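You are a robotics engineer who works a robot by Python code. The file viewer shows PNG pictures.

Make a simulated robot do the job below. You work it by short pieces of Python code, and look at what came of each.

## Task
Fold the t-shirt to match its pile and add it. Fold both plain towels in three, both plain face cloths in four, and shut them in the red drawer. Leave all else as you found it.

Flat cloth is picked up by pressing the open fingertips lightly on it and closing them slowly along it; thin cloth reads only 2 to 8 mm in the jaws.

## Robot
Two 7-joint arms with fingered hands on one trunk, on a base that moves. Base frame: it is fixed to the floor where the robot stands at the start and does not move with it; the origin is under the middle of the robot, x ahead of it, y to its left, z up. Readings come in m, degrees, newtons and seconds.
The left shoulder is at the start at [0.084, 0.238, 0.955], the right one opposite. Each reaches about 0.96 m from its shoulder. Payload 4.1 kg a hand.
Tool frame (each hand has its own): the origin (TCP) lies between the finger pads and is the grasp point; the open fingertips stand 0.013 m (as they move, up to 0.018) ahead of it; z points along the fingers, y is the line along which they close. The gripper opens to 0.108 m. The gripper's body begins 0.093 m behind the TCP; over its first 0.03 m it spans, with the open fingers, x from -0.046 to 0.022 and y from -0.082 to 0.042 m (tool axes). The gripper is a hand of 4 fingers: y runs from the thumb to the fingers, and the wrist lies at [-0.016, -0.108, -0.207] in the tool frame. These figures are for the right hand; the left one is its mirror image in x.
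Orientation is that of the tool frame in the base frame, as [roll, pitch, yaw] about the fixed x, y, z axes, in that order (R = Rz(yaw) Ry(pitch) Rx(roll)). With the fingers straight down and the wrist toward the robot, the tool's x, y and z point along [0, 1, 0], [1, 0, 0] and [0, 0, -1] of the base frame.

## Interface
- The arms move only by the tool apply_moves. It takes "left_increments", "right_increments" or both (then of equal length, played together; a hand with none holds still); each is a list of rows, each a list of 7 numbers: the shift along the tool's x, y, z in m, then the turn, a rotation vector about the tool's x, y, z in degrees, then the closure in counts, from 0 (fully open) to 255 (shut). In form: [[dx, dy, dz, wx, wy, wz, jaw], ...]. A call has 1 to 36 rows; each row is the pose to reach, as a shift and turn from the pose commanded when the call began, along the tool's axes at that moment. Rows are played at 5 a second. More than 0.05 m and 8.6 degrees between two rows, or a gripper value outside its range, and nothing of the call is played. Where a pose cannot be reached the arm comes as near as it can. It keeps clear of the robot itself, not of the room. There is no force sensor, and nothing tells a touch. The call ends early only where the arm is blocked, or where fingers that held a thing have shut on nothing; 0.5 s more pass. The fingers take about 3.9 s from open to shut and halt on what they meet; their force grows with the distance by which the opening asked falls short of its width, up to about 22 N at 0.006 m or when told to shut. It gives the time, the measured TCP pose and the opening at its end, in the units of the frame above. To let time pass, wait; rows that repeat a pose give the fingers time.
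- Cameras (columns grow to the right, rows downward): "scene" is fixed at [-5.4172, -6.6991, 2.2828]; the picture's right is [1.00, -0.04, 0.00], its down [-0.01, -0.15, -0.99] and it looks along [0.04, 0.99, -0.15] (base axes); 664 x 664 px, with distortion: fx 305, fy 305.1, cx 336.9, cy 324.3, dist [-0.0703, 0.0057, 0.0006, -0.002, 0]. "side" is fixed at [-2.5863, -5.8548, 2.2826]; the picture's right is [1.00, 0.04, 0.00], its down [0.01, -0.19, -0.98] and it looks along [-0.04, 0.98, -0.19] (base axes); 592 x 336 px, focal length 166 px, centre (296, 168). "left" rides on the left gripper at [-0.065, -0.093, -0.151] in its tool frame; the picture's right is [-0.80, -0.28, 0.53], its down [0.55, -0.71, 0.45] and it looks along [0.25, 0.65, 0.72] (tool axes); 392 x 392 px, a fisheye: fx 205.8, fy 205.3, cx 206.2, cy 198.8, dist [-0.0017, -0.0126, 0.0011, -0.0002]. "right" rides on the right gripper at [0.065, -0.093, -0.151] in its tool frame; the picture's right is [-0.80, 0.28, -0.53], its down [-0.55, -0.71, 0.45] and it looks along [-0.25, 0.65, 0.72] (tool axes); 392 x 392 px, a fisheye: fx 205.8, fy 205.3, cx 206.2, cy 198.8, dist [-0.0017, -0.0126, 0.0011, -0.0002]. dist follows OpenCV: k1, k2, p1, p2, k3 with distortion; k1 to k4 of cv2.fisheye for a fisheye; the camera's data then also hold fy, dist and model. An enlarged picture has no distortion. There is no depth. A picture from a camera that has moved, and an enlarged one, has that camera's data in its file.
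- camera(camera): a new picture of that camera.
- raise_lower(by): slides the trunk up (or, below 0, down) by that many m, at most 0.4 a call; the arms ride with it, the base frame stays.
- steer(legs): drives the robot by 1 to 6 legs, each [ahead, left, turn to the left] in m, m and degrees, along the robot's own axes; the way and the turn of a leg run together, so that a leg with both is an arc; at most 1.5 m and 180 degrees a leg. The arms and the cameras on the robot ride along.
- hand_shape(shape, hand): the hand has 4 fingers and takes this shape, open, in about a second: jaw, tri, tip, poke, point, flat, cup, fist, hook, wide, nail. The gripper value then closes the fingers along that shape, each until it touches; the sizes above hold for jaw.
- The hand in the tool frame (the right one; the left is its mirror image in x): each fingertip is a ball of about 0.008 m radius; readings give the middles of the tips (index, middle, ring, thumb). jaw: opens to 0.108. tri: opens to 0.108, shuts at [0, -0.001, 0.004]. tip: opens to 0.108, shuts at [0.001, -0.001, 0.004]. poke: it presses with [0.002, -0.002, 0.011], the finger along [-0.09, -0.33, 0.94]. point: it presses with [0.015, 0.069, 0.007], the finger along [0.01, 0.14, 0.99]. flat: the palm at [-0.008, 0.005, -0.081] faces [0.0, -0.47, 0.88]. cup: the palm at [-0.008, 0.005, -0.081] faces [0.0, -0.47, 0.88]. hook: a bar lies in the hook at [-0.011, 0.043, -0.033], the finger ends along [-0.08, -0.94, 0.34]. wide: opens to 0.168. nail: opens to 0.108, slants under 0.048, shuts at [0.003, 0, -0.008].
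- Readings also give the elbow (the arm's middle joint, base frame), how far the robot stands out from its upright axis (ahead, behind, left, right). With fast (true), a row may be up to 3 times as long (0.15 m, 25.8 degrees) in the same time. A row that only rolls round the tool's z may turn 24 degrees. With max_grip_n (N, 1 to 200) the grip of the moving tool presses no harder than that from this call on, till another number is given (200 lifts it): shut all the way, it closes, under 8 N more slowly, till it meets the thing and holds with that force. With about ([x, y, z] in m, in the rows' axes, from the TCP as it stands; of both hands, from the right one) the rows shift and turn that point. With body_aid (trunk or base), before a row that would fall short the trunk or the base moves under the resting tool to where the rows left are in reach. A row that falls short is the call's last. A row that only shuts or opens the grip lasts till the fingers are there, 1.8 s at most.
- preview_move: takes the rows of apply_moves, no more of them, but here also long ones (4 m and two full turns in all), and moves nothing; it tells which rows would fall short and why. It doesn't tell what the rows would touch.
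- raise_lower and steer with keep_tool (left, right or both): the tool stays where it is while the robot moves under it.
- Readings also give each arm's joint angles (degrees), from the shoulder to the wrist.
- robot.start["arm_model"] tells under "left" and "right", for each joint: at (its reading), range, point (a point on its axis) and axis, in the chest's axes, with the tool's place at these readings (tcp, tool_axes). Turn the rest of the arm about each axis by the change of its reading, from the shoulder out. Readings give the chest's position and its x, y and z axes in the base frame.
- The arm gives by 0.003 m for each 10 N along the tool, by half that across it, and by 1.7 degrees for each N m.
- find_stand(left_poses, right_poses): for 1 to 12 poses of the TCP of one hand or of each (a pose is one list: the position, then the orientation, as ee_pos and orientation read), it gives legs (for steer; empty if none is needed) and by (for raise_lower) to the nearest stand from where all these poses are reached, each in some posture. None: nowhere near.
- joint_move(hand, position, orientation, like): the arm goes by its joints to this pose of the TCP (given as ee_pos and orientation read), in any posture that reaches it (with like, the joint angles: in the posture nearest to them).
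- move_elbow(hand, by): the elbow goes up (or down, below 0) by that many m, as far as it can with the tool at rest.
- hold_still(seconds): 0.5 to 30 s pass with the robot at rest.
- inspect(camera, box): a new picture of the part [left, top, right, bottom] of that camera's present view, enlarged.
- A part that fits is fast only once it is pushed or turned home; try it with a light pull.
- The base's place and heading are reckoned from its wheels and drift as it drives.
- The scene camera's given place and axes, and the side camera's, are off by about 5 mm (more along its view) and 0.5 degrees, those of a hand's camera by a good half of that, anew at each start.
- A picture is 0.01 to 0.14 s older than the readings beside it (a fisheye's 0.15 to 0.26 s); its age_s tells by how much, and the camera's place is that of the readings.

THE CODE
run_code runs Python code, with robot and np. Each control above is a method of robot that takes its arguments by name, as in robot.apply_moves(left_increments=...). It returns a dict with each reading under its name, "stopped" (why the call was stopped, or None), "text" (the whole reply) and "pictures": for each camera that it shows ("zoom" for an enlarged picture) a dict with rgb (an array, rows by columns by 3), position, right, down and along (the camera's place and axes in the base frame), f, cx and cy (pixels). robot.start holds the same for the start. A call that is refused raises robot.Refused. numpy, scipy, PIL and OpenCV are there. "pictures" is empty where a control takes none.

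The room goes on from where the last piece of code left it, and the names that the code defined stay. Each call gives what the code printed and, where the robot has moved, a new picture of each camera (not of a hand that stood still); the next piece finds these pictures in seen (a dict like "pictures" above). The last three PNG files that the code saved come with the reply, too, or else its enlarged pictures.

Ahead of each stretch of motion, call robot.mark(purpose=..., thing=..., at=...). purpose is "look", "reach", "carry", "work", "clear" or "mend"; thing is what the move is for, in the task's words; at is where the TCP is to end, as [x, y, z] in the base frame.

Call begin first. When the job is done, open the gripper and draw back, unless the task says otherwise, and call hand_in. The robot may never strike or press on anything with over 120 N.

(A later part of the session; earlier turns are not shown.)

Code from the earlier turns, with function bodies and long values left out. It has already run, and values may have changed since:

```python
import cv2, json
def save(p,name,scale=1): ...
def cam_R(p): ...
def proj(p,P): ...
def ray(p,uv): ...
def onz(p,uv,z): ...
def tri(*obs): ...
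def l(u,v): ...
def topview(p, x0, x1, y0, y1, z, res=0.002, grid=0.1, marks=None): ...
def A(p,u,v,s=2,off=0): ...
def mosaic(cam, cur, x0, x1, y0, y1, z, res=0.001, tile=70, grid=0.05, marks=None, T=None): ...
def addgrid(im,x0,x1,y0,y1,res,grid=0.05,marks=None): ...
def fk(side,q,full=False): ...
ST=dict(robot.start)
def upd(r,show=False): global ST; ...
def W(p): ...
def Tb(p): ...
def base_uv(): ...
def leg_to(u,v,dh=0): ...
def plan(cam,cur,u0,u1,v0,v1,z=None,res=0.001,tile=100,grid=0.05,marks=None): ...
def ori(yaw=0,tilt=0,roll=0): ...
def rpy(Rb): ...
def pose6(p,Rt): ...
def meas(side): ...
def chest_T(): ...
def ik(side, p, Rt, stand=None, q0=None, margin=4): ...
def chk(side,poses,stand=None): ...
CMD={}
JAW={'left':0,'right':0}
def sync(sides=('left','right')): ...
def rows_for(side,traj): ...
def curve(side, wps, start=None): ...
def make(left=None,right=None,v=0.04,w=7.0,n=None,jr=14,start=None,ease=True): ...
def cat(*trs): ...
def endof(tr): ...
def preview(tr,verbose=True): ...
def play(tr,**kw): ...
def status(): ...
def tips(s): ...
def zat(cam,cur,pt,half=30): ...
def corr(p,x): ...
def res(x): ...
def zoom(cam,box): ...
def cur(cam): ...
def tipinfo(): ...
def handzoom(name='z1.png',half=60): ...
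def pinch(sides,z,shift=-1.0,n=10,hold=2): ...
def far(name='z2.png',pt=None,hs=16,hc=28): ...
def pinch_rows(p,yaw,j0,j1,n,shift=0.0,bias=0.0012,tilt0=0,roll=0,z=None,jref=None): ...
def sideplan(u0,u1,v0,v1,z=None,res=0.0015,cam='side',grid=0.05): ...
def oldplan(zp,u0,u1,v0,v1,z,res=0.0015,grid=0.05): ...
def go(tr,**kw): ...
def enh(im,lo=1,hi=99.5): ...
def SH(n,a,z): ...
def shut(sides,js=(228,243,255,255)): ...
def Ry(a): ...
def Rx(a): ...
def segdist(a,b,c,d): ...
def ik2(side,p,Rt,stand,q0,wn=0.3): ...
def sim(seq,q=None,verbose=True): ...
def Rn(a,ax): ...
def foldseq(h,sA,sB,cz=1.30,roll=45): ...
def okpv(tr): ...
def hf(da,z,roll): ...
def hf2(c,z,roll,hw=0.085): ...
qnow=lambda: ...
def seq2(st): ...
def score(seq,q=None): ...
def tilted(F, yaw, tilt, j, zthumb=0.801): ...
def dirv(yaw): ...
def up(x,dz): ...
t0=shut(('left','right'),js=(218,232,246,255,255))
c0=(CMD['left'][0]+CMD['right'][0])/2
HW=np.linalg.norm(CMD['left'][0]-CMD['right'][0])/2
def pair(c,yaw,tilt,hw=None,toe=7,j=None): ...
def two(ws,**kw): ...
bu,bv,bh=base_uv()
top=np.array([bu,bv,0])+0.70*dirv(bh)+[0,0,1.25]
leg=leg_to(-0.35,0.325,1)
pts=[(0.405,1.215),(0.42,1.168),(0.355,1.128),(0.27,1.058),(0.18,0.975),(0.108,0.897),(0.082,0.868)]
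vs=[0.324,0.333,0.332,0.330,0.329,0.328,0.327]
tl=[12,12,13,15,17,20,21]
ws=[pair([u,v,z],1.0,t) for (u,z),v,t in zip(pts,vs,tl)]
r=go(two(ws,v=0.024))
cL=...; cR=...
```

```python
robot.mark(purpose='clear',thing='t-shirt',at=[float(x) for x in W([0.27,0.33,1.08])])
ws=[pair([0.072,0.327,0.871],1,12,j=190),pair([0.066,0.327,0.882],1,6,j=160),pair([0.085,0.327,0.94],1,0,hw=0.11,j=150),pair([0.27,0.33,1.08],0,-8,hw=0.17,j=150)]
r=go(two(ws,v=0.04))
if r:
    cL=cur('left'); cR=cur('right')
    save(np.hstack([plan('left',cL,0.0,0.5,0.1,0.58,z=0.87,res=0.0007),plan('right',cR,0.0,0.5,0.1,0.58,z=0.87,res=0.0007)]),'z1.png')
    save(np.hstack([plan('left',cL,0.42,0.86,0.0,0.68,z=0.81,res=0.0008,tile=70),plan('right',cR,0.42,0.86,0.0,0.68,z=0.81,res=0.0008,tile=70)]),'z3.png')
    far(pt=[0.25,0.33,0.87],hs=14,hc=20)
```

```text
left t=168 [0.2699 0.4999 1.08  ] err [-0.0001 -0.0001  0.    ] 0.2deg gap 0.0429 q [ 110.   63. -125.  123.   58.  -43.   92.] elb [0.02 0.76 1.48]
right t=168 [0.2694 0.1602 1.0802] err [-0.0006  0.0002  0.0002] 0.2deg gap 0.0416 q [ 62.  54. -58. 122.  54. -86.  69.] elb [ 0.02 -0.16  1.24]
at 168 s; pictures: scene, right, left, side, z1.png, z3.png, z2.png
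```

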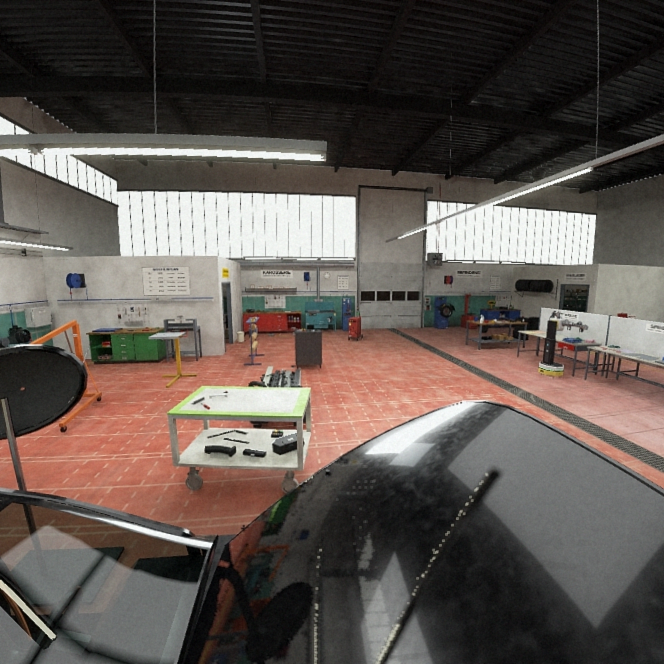

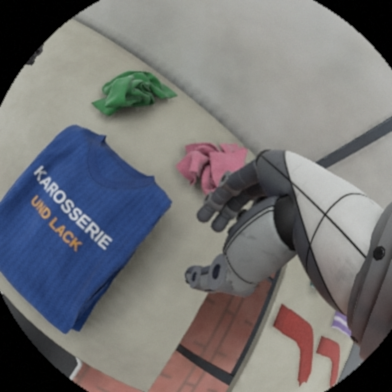

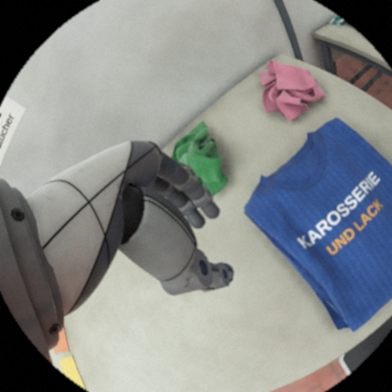

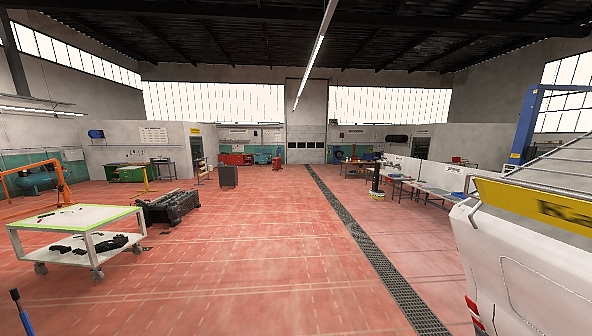

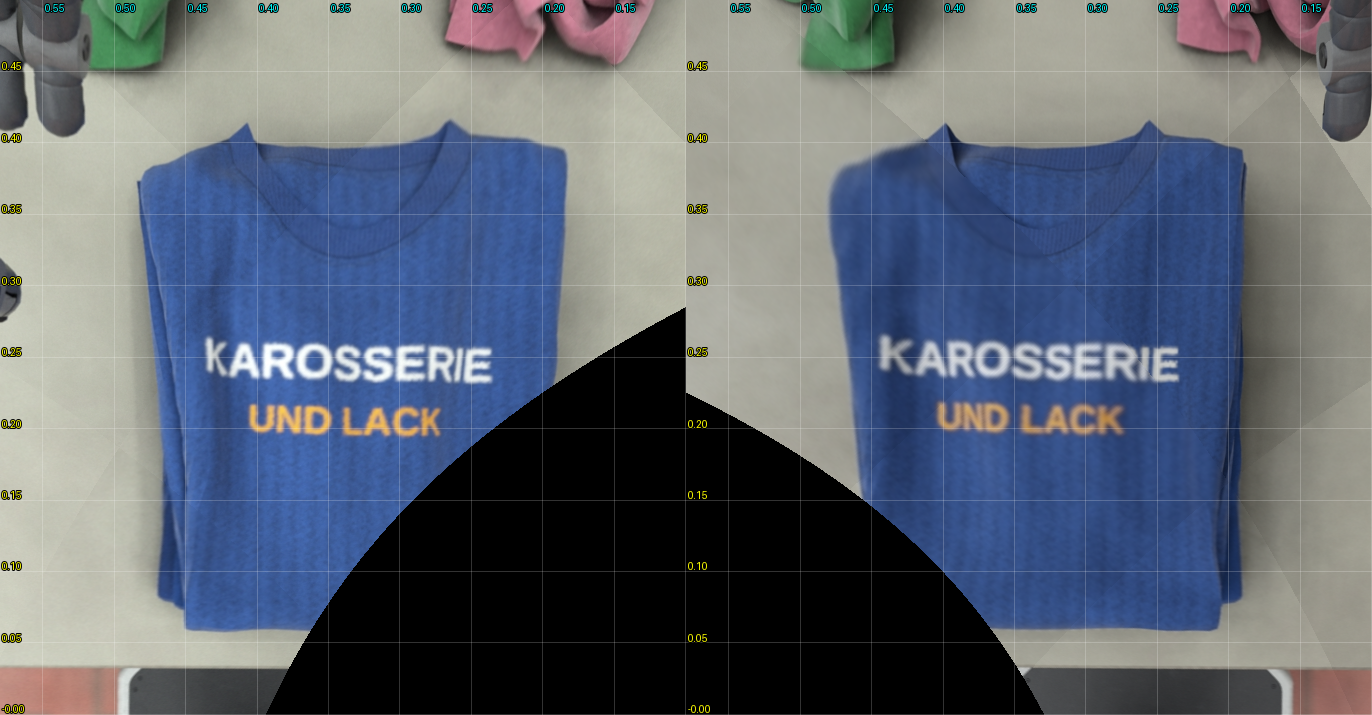

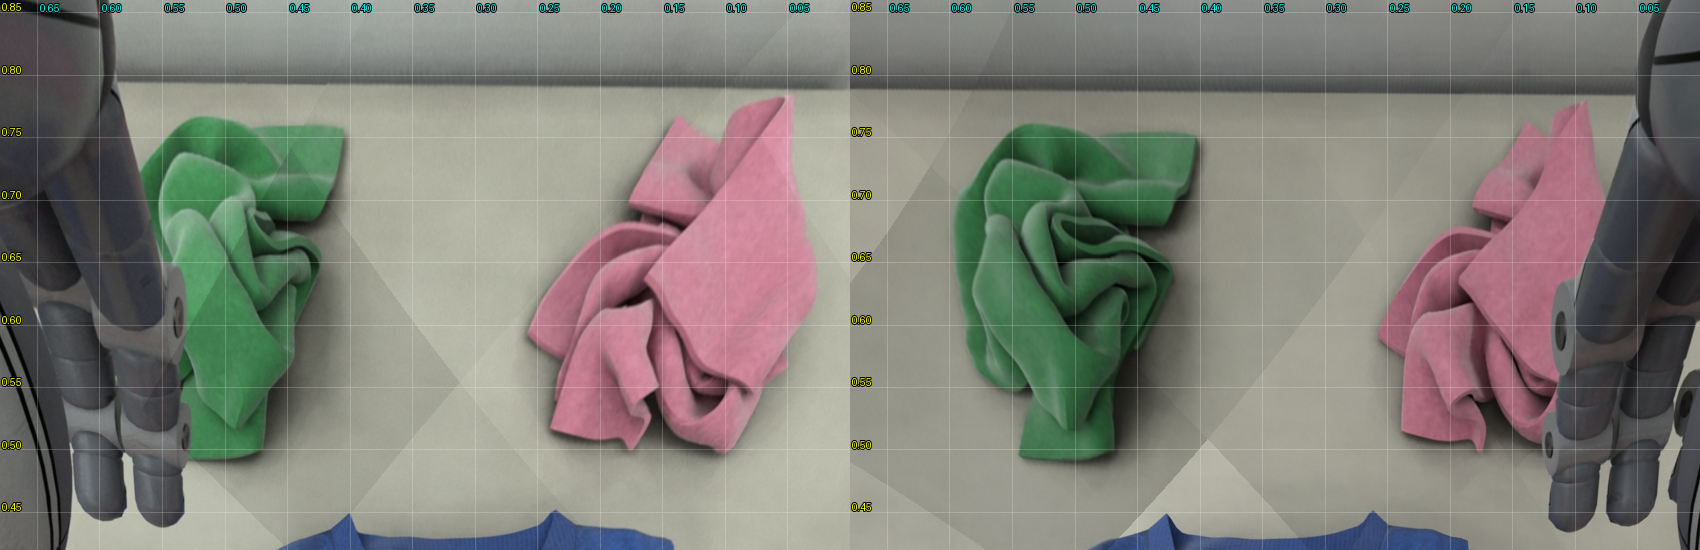

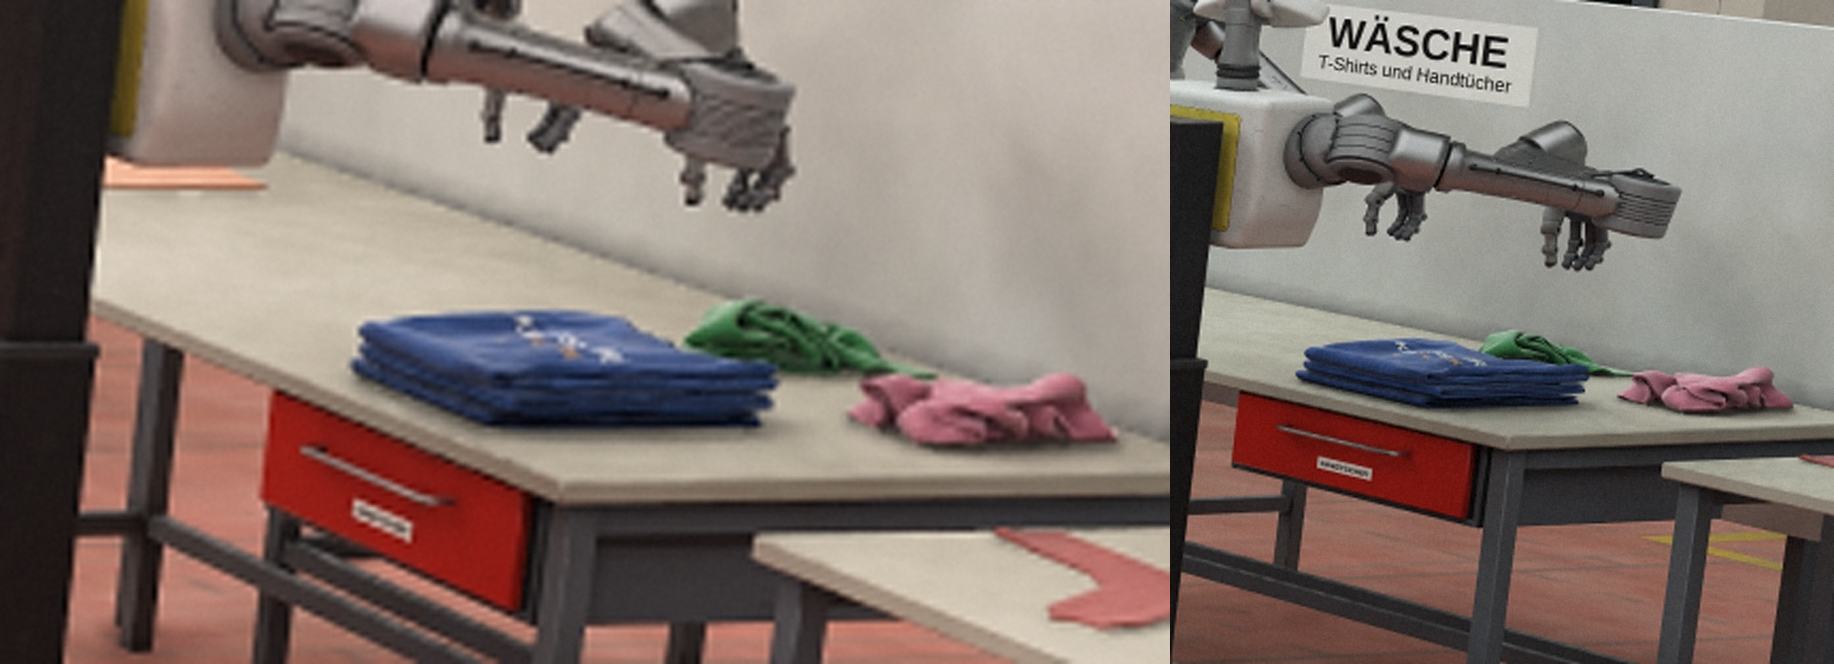

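```python
def best(cam,c,pt,rad):
    # enlarged picture round a point, rad in m
    d=np.linalg.norm(W(pt)-c['position']); half=int(np.clip(rad/d*205,28,150)); return zat(cam,c,pt,half=half)
G1l=best('left',cL,[0.62,0.49,0.83],0.14); G1r=best('right',cR,[0.62,0.49,0.83],0.14)
P1l=best('left',cL,[0.62,0.15,0.83],0.14); P1r=best('right',cR,[0.62,0.15,0.83],0.14)
save(np.hstack([G1l['rgb'],G1r['rgb']]),'z1.png',2); save(np.hstack([P1l['rgb'],P1r['rgb']]),'z2.png',2)
```

```text
at 168 s; pictures: z1.png, z2.png
```

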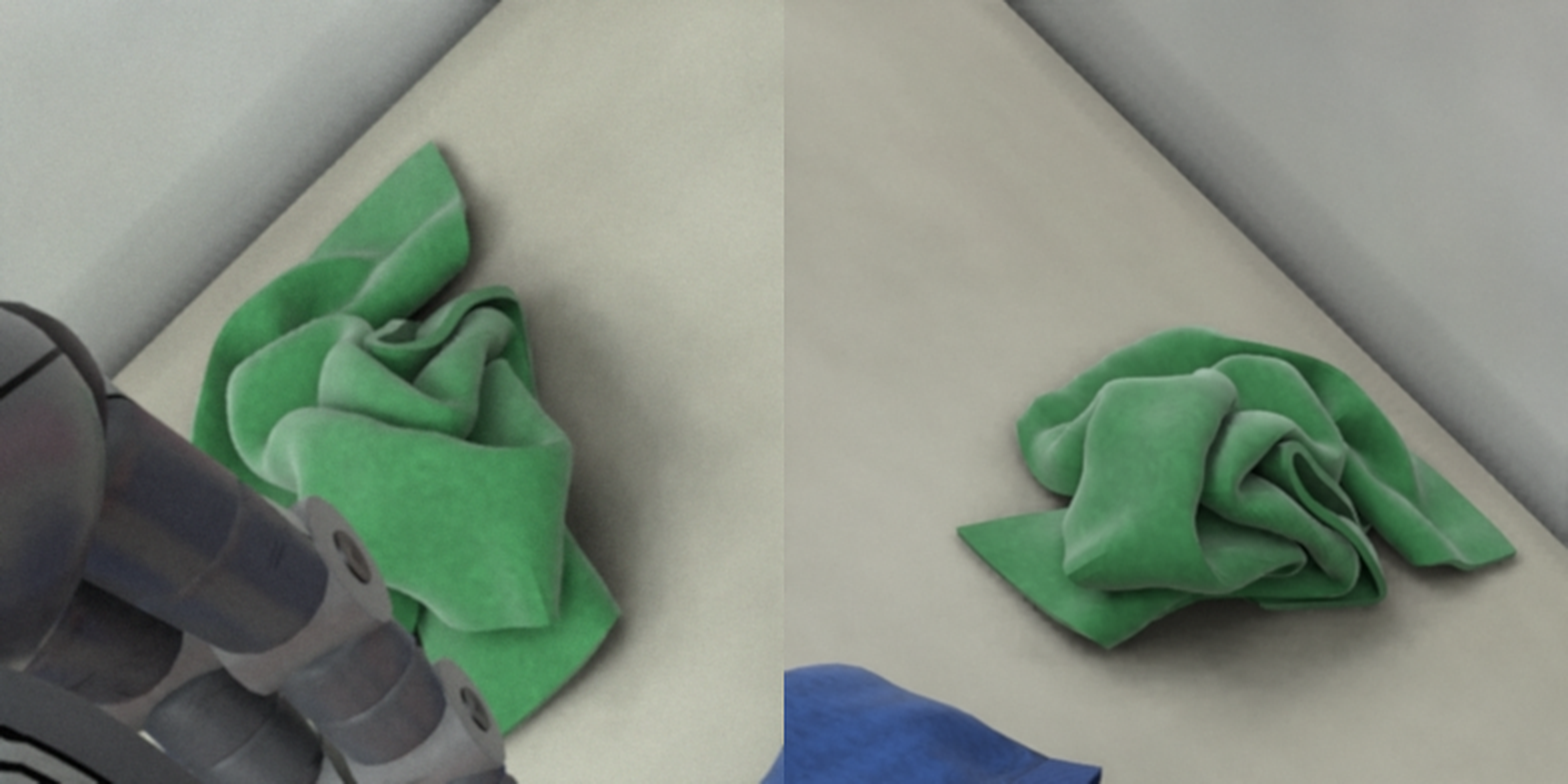

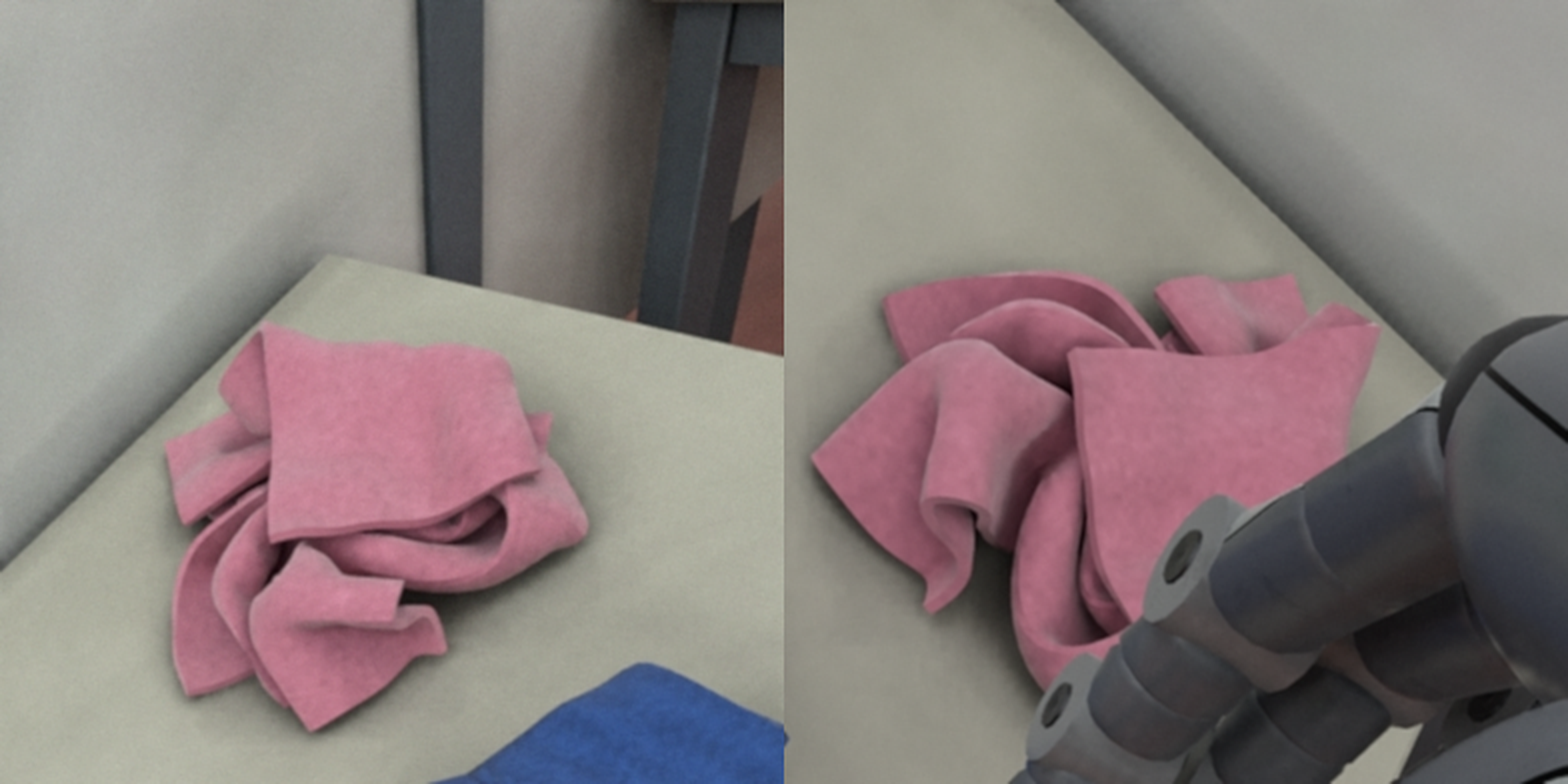

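```python
for nm,a,b in [('G2',(434,144),(1516,553)),('G near right',(620,616),(1110,648)),('G overhang',(549,624),(1065,575)),('G top',(290,412),(1215,373)),('G loop',(515,290),(1382,595))]:
    X,e=tri(A(G1l,*a),A(G1r,*b,off=784)); print(nm,Tb(X),e)
print('G1',Tb(onz(*A(G1r,958,528,off=784),0.805)))
for nm,a,b in [('C1',(312,731),(812,457)),('C2',(188,695),(883,298)),('C3',(272,541),(1070,351)),('C4',(165,442),(1295,275)),('fold',(264,324),(1380,326)),('C1 b',(445,652),(930,613))]:
    X,e=tri(A(P1l,*a),A(P1r,*b,off=784)); print(nm,Tb(X),e)
robot.mark(purpose='reach',thing='green towel',at=[float(x) for x in W([0.51,0.53,0.815])])
r=upd(robot.steer(legs=[leg_to(-0.22,0.50,0)])); sync(); status(); print(base_uv())
cL=cur('left'); cR=cur('right')
G2l=best('left',cL,[0.60,0.49,0.83],0.14); G2r=best('right',cR,[0.60,0.49,0.83],0.14)
save(np.hstack([G2l['rgb'],G2r['rgb']]),'z1.png',2)
save(np.hstack([plan('left',cL,0.36,0.82,0.3,0.7,z=0.805,res=0.0006,tile=70),plan('right',cR,0.36,0.82,0.3,0.7,z=0.805,res=0.0006,tile=70)]),'z2.png')
```

```text
G2 [0.7572 0.4051 0.8056] [0.0013, 0.0013]
G near right [0.5034 0.4715 0.8059] [0.0004, 0.0004]
G overhang [0.4967 0.4895 0.8368] [0.0007, 0.0007]
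G top [0.6074 0.5116 0.881 ] [0.002, 0.002]
G loop [0.6438 0.4227 0.8153] [0.0026, 0.0026]
G1 [0.5003 0.5491 0.805 ]
C1 [0.5178 0.2389 0.8087] [0.0004, 0.0004]
C2 [0.5926 0.2581 0.8099] [0.0006, 0.0006]
C3 [0.5859 0.1963 0.8594] [0.0002, 0.0002]
C4 [0.7671 0.1375 0.8091] [0.0012, 0.0012]
fold [0.6861 0.1126 0.8801] [0.0007, 0.0007]
C1 b [0.5005 0.1751 0.8087] [0.0004, 0.0004]
left t=171 [0.3994 0.694  1.0797] err [0. 0. 0.] 0.0deg gap 0.0429 q [ 110.   63. -125.  124.   57.  -43.   92.] elb [0.14 0.95 1.48]
right t=171 [0.4055 0.3547 1.0804] err [0. 0. 0.] 0.0deg gap 0.0416 q [ 62.  54. -58. 122.  54. -86.  69.] elb [0.17 0.03 1.24]
(np.float64(-0.21867211227390698), np.float64(0.5021689429999309), np.float64(0.6000000000000005))
at 171 s; pictures: scene, right, left, side, z1.png, z2.png
```

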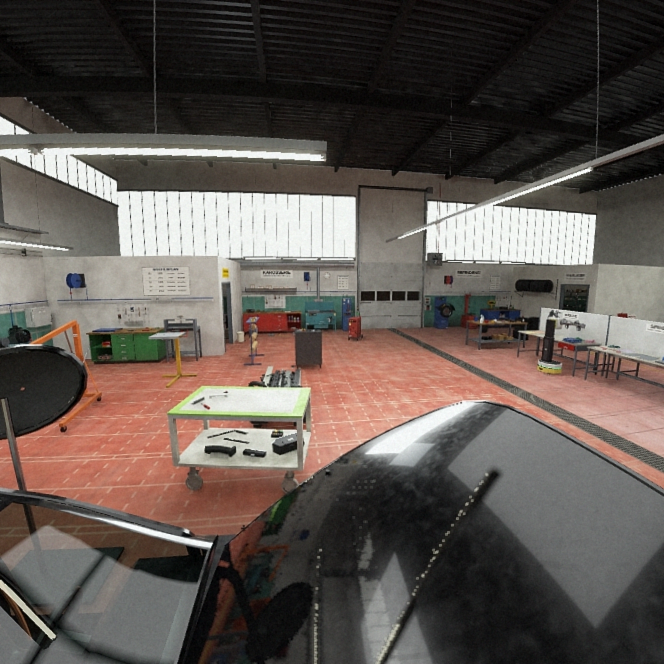

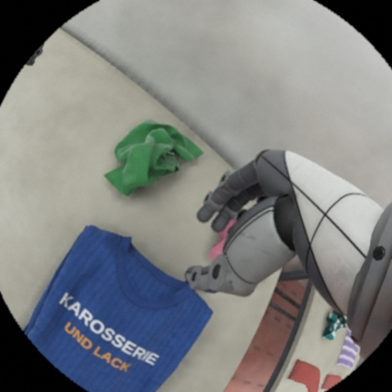

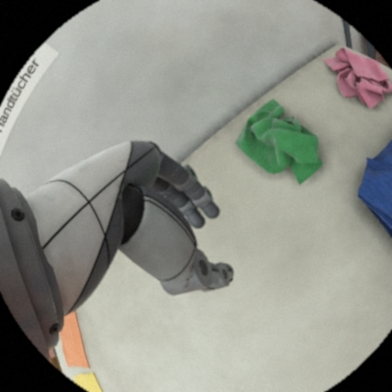

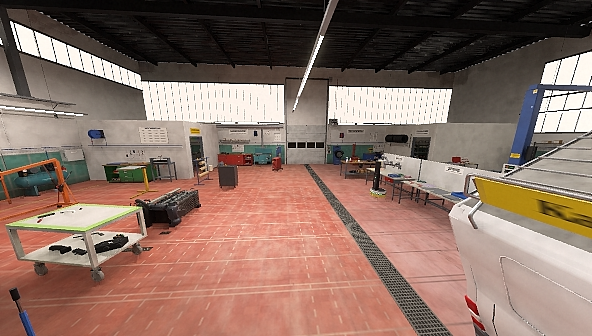

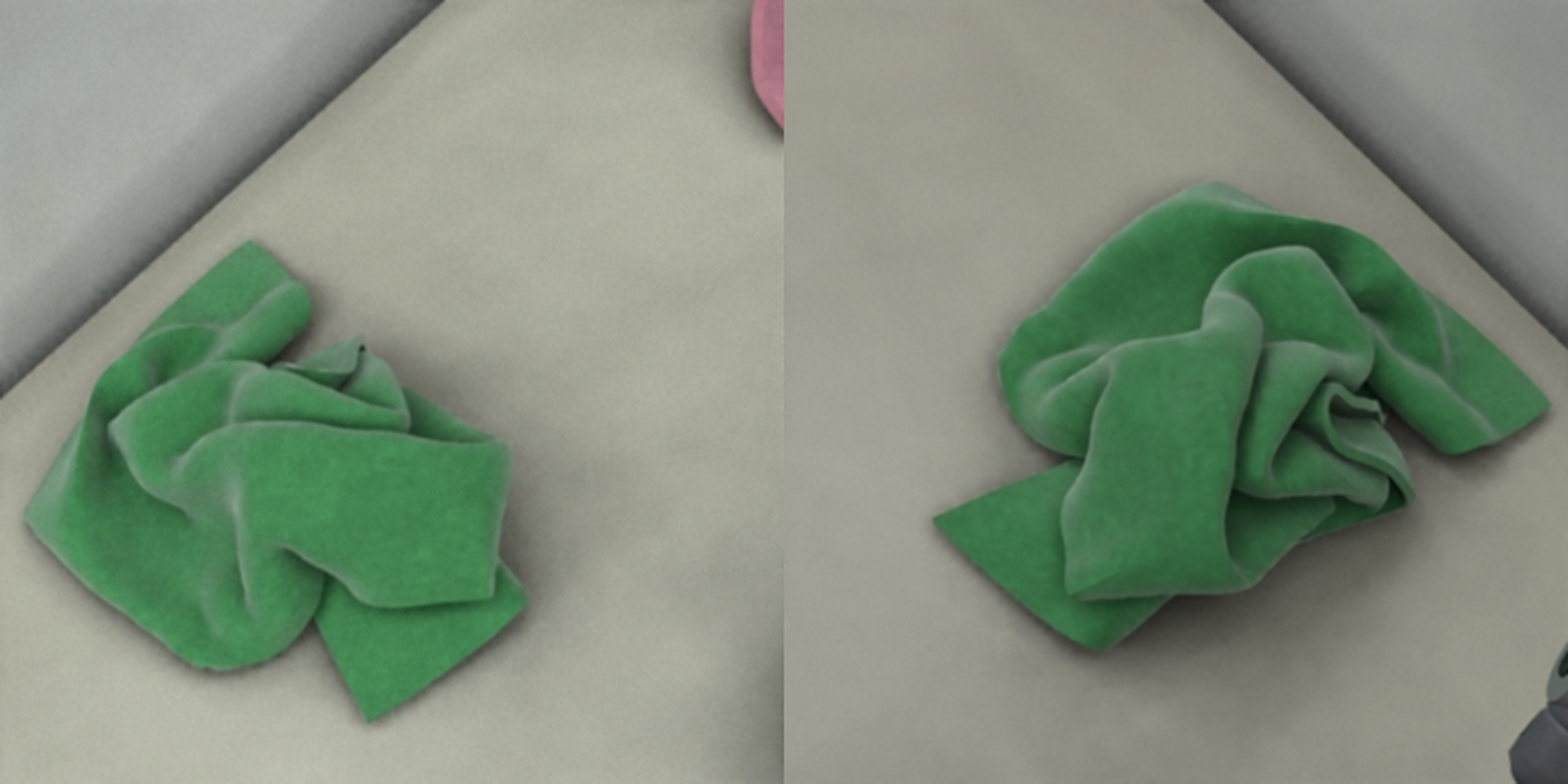

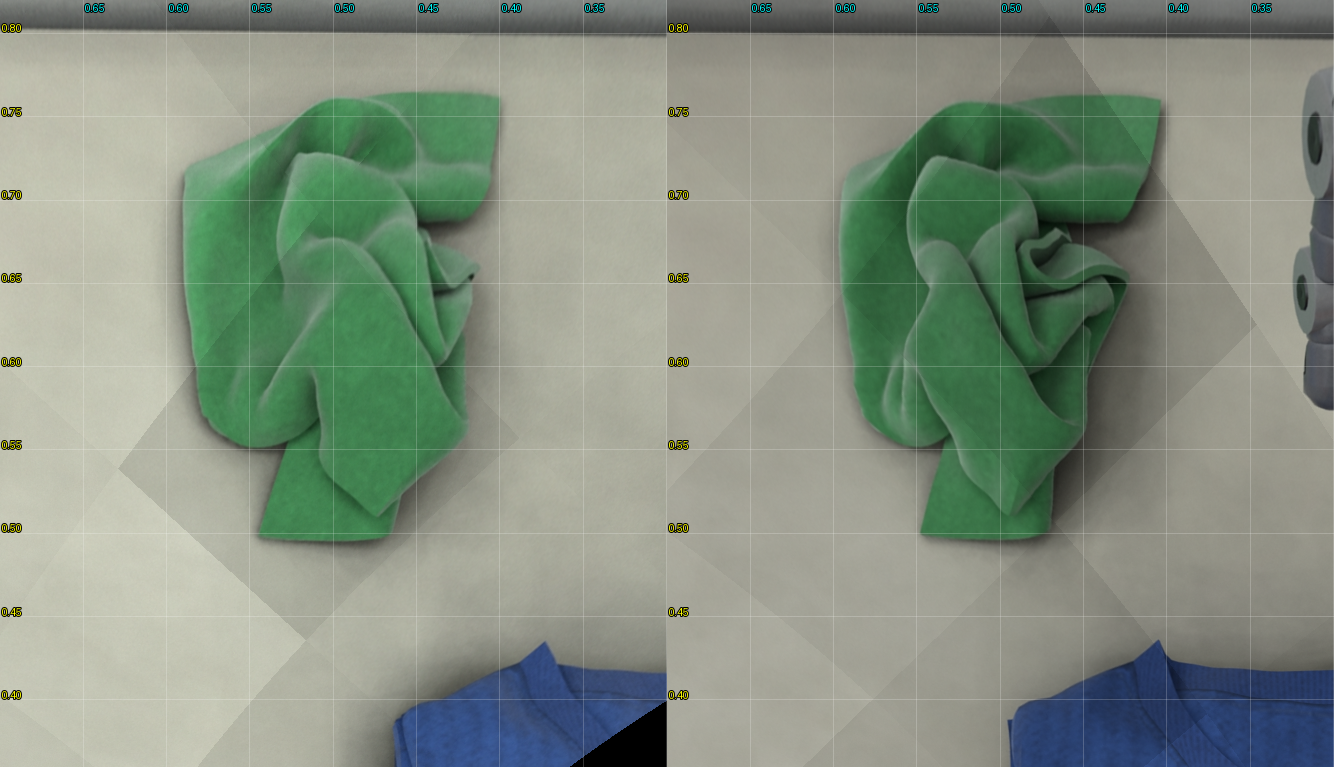

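```python
yw=-50; d=dirv(yw); tip=np.array([0.499,0.547,0])
pl=tip+d*0.026+[0,0,0.8135]
Lw=[([0.46,0.59,0.93],ori(-40,0),165),(pl-d*0.024+[0,0,0.04],ori(yw,1.5)),(pl-d*0.022+[0,0,0.011],),(pl+[0,0,0.008],),(pl,)]
tr=make(left=Lw,v=0.03); print(okpv(tr))
r=go(tr)
if r:
    tipinfo(); c=cur('left'); save(zat('left',c,meas('left')[0],half=55),'z1.png',2)
```

```text
(True, 'every row is in reach\nleft ')
left t=174 [0.5181 0.525  0.8169] err [ 0.0024 -0.0021  0.0034] 0.6deg gap 0.0372 q [  78.   25. -123.   65.   39.   -0.   68.] elb [0.24 0.79 1.23]
right t=174 [0.4051 0.3534 1.0802] err [-0.0004 -0.0014 -0.0002] 0.1deg gap 0.0416 q [ 62.  54. -58. 121.  54. -86.  69.] elb [0.17 0.03 1.24]
left tips z [0.8053 0.8065 0.8104 0.8046] tool [ 0.0255  0.0044  0.0259  0.0034  0.0276 -0.0004 -0.028   0.0033]
right tips z [1.0641 1.0639 1.0659 1.0735] tool [ 0.03    0.004   0.0297  0.0042  0.0304  0.002  -0.0298  0.0029]
at 174 s; pictures: scene, left, side, z1.png
```

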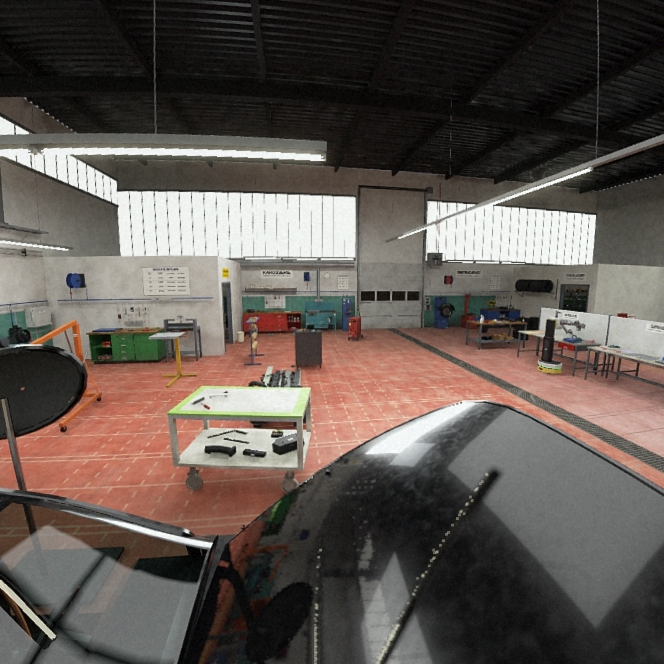

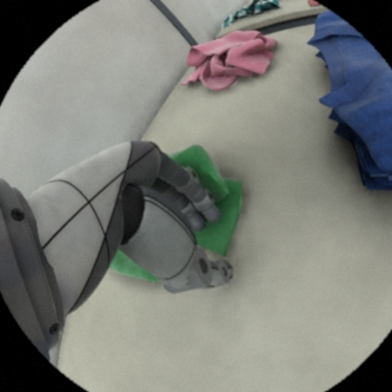

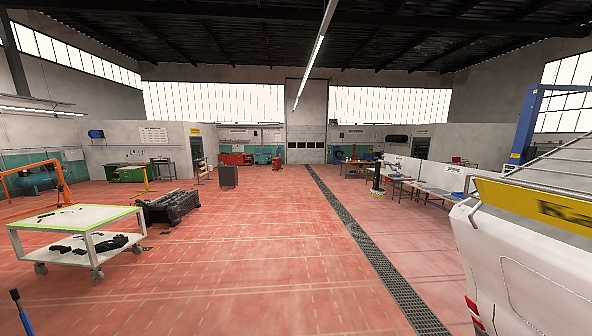

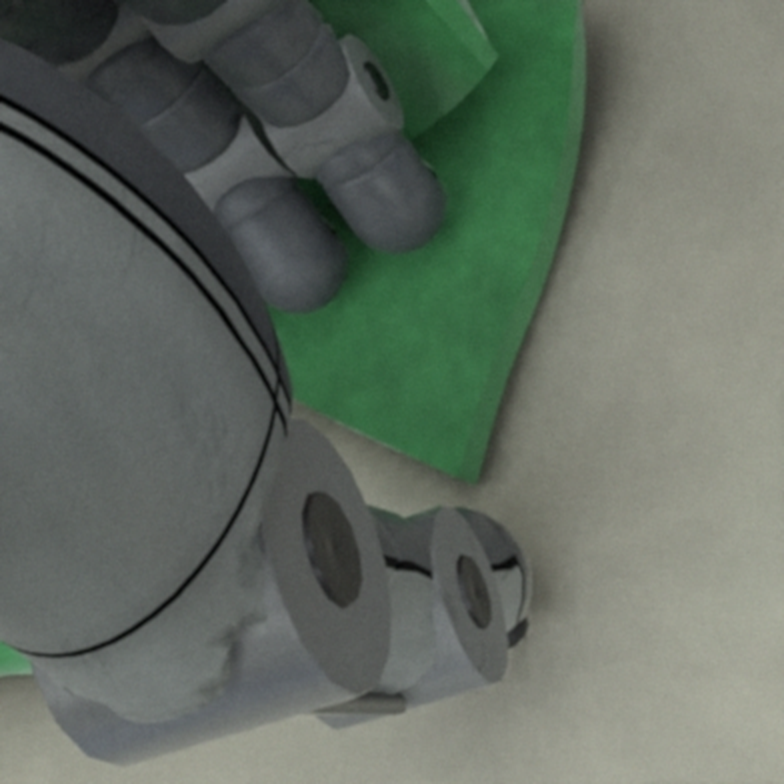

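```python
pl2=meas('left')[0].copy(); pl2[2]=0.8122
rows=pinch_rows(pl2,yw,165,165,1,bias=0.005)+pinch_rows(pl2,yw,165,215,8,shift=0.0,bias=0.005)
r=go({'left':rows})
if r:
    tipinfo(); c=cur('left'); save(zat('left',c,meas('left')[0],half=55),'z1.png',2)
```

```text
left t=176 [0.5194 0.5234 0.8148] err [ 0.0012 -0.0016  0.0026] 0.2deg gap 0.0133 q [  69.   29. -108.   66.   30.   -3.   62.] elb [0.22 0.83 1.19]
right t=176 [0.4053 0.3538 1.0803] err [-0.0002 -0.001  -0.0001] 0.0deg gap 0.0416 q [ 62.  54. -58. 122.  54. -86.  69.] elb [0.17 0.03 1.24]
left tips z [0.8044 0.8063 0.8083 0.8048] tool [ 0.0121  0.0043  0.0134  0.0026  0.0102  0.0001 -0.0078  0.0008]
right tips z [1.0642 1.064  1.0661 1.0736] tool [ 0.03    0.004   0.0297  0.0042  0.0304  0.002  -0.0298  0.0029]
at 176 s; pictures: scene, left, side, z1.png
```

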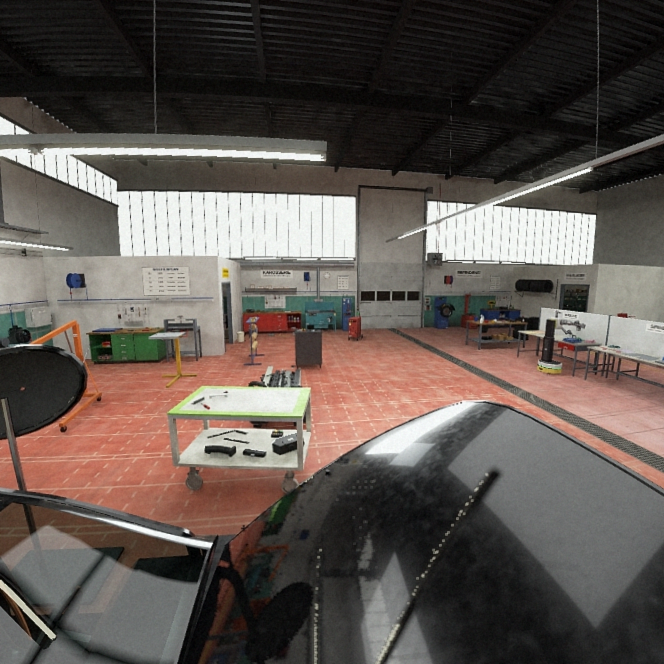

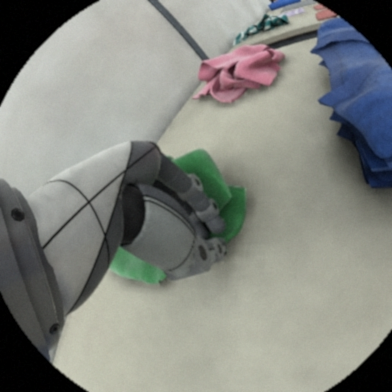

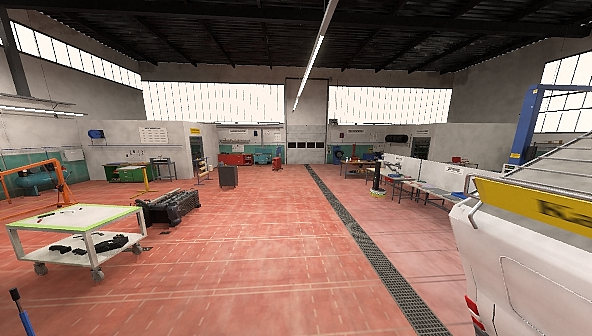

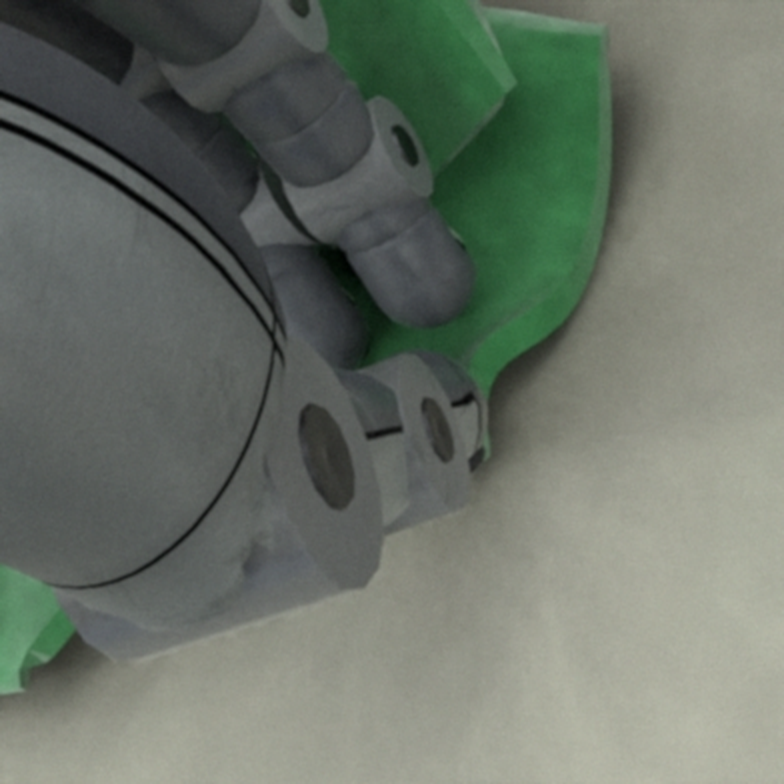

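```python
p,R_=CMD['left']; p=p+[0,0,-0.001]
t0={'left':[(p,R_,j) for j in (224,233,242,255,255)]}
r=go(t0); print(ST['left_fingertips']); c=cur('left'); a=zat('left',c,meas('left')[0],half=55)
r=go(make(left=[(p+[-0.005,0.005,0.025],),(p+[-0.02,0.025,0.07],ori(-40,0))],v=0.018))
print(ST['left_fingertips']); c=cur('left'); b=zat('left',c,meas('left')[0],half=55); save(np.hstack([a['rgb'],b['rgb']]),'z1.png',2)
```

```text
left t=178 [0.5198 0.5239 0.8139] err [ 0.0017 -0.0012  0.0027] 0.3deg gap 0.0049 q [  69.   29. -108.   66.   30.   -3.   62.] elb [0.22 0.83 1.19]
right t=178 [0.4053 0.3539 1.0804] err [-0.0002 -0.0008  0.    ] 0.0deg gap 0.0416 q [ 62.  54. -58. 122.  54. -86.  69.] elb [0.17 0.03 1.24]
[[-0.0093, 0.011, 0.0042], [0.0106, 0.0055, 0.0006], [0.027, 0.0068, 0.0001], [-0.0034, 0.0029, -0.0011]]
STOPPED: stopped in row 6 (left hand): the held thing left the tool; the commanded pose is now the measured one
!! off left 0.0036527384904025072
time: 179.6
left_ee_pos: [1.0738, 0.4459, 0.8785]
left_orientation: [179.4, 0.2, 55.3]
left_finger_gap: 0.0
left_shape: jaw
left_fingertips: [[-0.0087, 0.0076, 0.0042], [0.0101, 0.0041, 0.0038], [0.0273, 0.0043, 0.0], [-0.0016, -0.0031, 0.0031]]
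left_joint angles: [82.1, 35.3, -116.8, 83.4, 36.8, -15.8, 73.9]
left_elbow: [0.782, 0.713, 1.283]
right_ee_pos: [0.9996, 0.2428, 1.0804]
right_orientation: [-172.0, -0.1, 104.1]
right_finger_gap: 0.0416
right_shape: jaw
right_fingertips: [[0.0092, 0.03, 0.004], [-0.0086, 0.0297, 0.0042], [-0.028, 0.0304, 0.002], [-0.0034, -0.0298, 0.0029]]
right_joint angles: [62.2, 53.9, -58.2, 121.6, 54.3, -85.7, 68.9]
right_elbow: [0.796, -0.105, 1.242]
left joints allow a turn about the tool's z of: [60.0, -130.0]
trunk travel left (down, up): [-0.807, 0.133]
robot x, y, heading: [0.3636, 0.3273, 6.4]
stands out: [0.78, 0.29, 0.42, 0.55]
chest position: [0.3696, 0.3242, 1.2996]
chest axes: [[0.9939, 0.1098, -0.0046], [-0.1098, 0.9939, 0.0006], [0.0047, -0.0001, 1.0]]
stopped in row 6 (left hand): the held thing left the tool; the commanded pose is now the measured one
left t=180 [0.4998 0.5482 0.8785] err [0. 0. 0.] 0.0deg gap 0.0 q [  82.   35. -117.   83.   37.  -16.   74.] elb [0.24 0.84 1.28]
right t=180 [0.4054 0.3536 1.0804] err [-0.0001 -0.0011  0.    ] 0.1deg gap 0.0416 q [ 62.  54. -58. 122.  54. -86.  69.] elb [0.17 0.03 1.24]
[[-0.0087, 0.0076, 0.0042], [0.0101, 0.0041, 0.0038], [0.0273, 0.0043, 0.0], [-0.0016, -0.0031, 0.0031]]
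at 180 s; pictures: scene, left, side, z1.png
```

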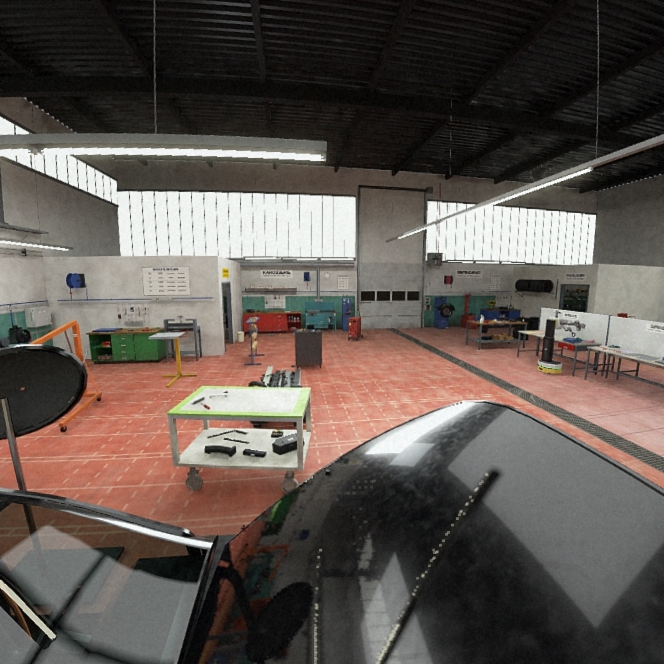

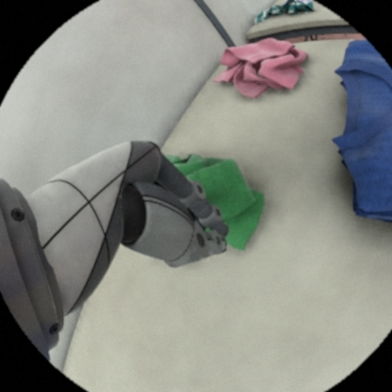

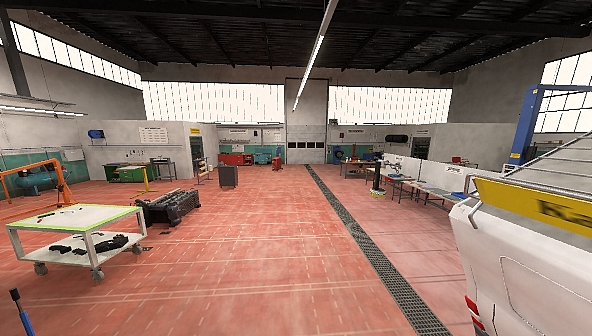

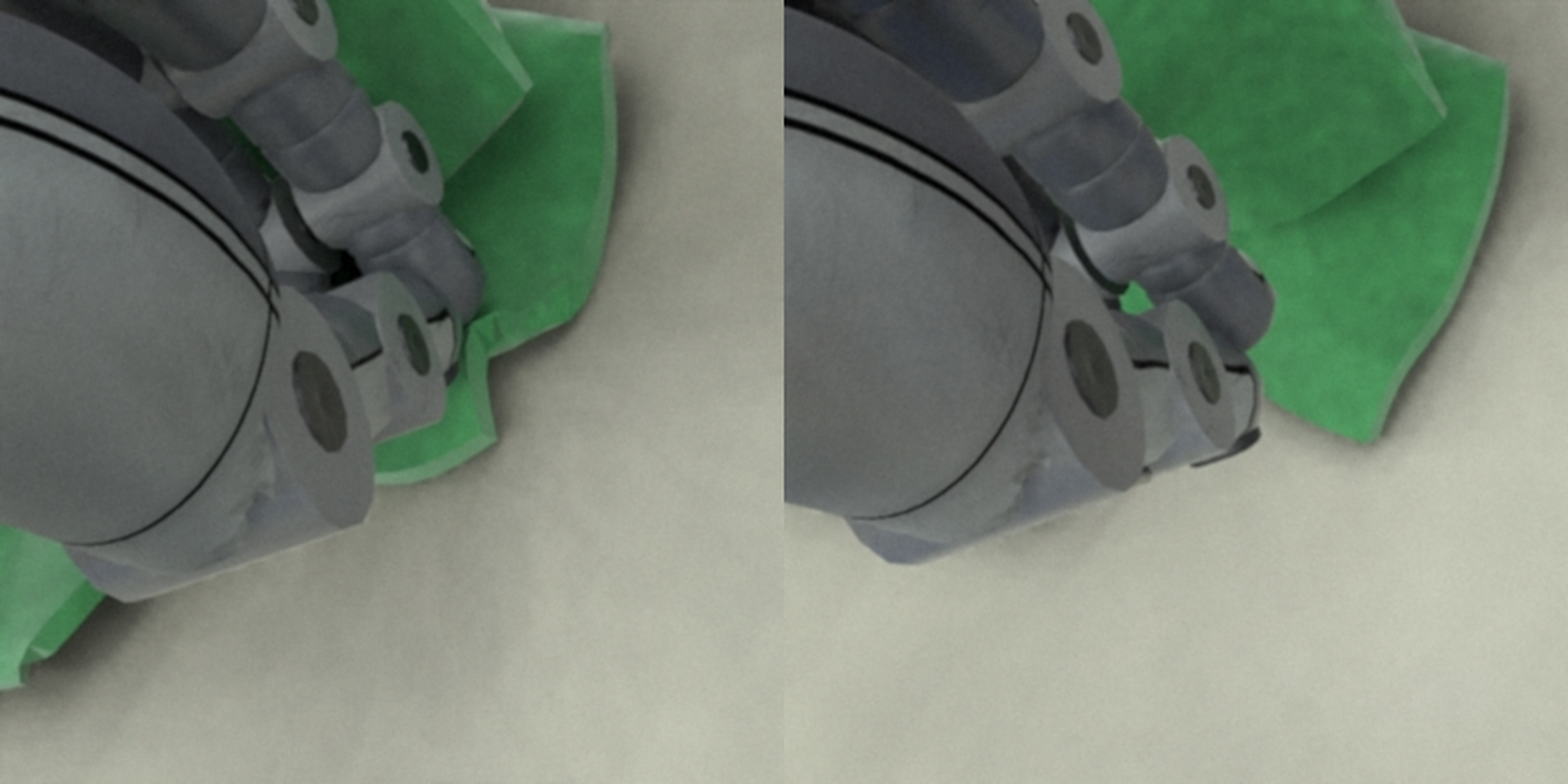

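```python
JAW['left']=255
cL=cur('left'); cR=cur('right')
save(np.hstack([plan('left',cL,0.44,0.62,0.43,0.61,z=0.805,res=0.0003,tile=60,grid=0.02),plan('right',cR,0.44,0.62,0.43,0.61,z=0.805,res=0.0003,tile=60,grid=0.02)]),'z1.png')
```

```text
at 180 s; pictures: z1.png
```

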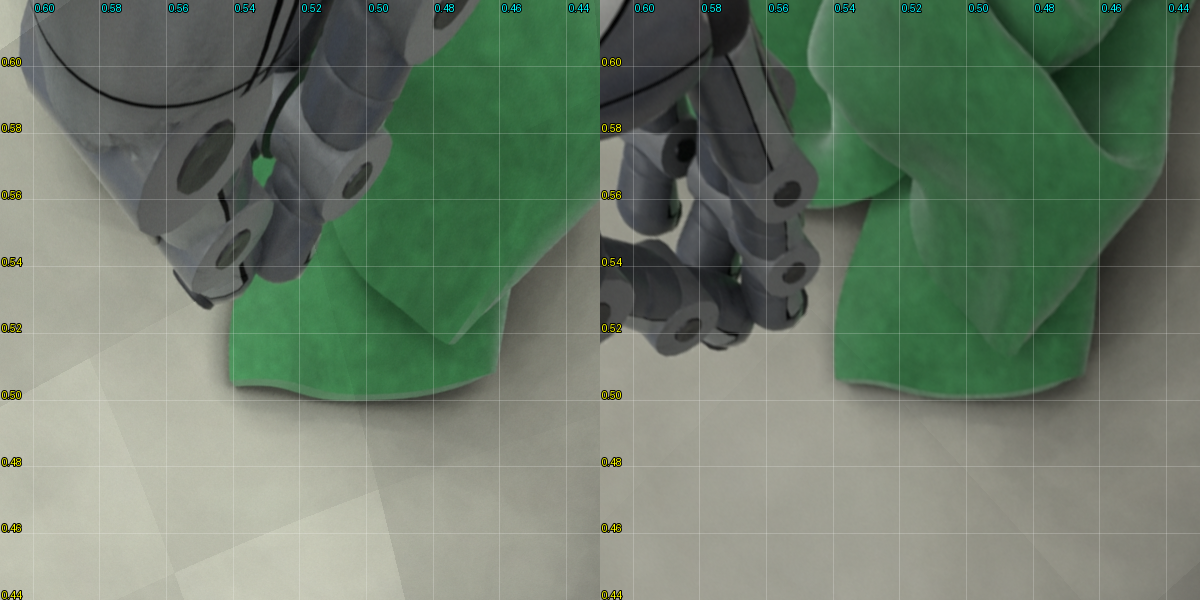

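```python
def hj(j): return 0.108*(1-j/255)/2+0.008
def tp(Tm,yaw,j,zt,zf,roll=0):
    h=hj(j); t=np.degrees(np.arcsin(np.clip((zf-zt+0.0011)/(2*max(h,0.014)),-.7,.7))); R_=ori(yaw,t,roll)
    o=R_@[0,-h,0.0027]
    return (np.array([Tm[0]-o[0],Tm[1]-o[1],zt+0.008-o[2]]),R_,j)
def gather(Tm,yaw,j0,j1,zt,zf,share=0.5,step=7.5):
    # close from j0 to j1; share = part of the travel made by the thumb
    n=int(np.ceil((j1-j0)/step)); return [tp(np.array(Tm)+dirv(yaw)*share*2*(hj(j0)-hj(j)),yaw,j,zt,zf) for j in np.linspace(j0,j1,n+1)[1:]]
robot.mark(purpose='mend',thing='green towel',at=[float(x) for x in W([0.53,0.515,0.815])])
Tm=np.array([0.512,0.532,0]); yw=-45
t1=make(left=[tp(Tm-0.006*dirv(yw),yw,195,0.828,0.838),tp(Tm,yw,195,0.8035,0.814)],v=0.016,jr=14)
t2=make(left=[tp(Tm,yw,125,0.8035,0.813),tp(Tm,yw,125,0.8005,0.8025)],start=endof(t1),v=0.005,jr=14,ease=False)
r=go(cat(t1,t2))
if r:
    tipinfo(); c=cur('left'); a=zat('left',c,meas('left')[0],half=60)
    r=go({'left':gather(Tm,yw,125,208,0.8003,0.8025,share=0.35)})
    tipinfo(); c=cur('left'); b=zat('left',c,meas('left')[0],half=60); save(np.hstack([a['rgb'],b['rgb']]),'z1.png',2)
```

```text
left t=183 [0.539  0.5053 0.8192] err [ 0.002  -0.0017  0.0065] 1.0deg gap 0.0603 q [  78.   22. -123.   60.   38.   -1.   74.] elb [0.24 0.77 1.22]
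right t=183 [0.4046 0.3529 1.0804] err [-0.0009 -0.0018  0.    ] 0.1deg gap 0.0416 q [ 62.  54. -58. 121.  54. -86.  69.] elb [0.17 0.03 1.24]
left tips z [0.8099 0.8101 0.813  0.8062] tool [ 0.0399  0.0038  0.0401  0.0035  0.0361  0.0004 -0.0358  0.0028]
right tips z [1.0643 1.0641 1.0661 1.0737] tool [ 0.03    0.004   0.0297  0.0042  0.0304  0.002  -0.0298  0.0029]
left t=186 [0.5355 0.509  0.8174] err [ 0.0023 -0.0018  0.0048] 0.6deg gap 0.033 q [  74.   24. -115.   62.   32.   -4.   72.] elb [0.23 0.79 1.2 ]
right t=186 [0.4052 0.3533 1.0805] err [-0.0004 -0.0015  0.0001] 0.1deg gap 0.0416 q [ 62.  54. -58. 122.  54. -86.  69.] elb [0.17 0.03 1.24]
left tips z [0.8097 0.8074 0.812  0.8063] tool [ 0.0399  0.0038  0.0173  0.0038  0.0214 -0.0005 -0.0136  0.0017]
right tips z [1.0644 1.0642 1.0662 1.0738] tool [ 0.03    0.004   0.0297  0.0042  0.0304  0.002  -0.0298  0.0029]
at 186 s; pictures: scene, left, side, z1.png
```

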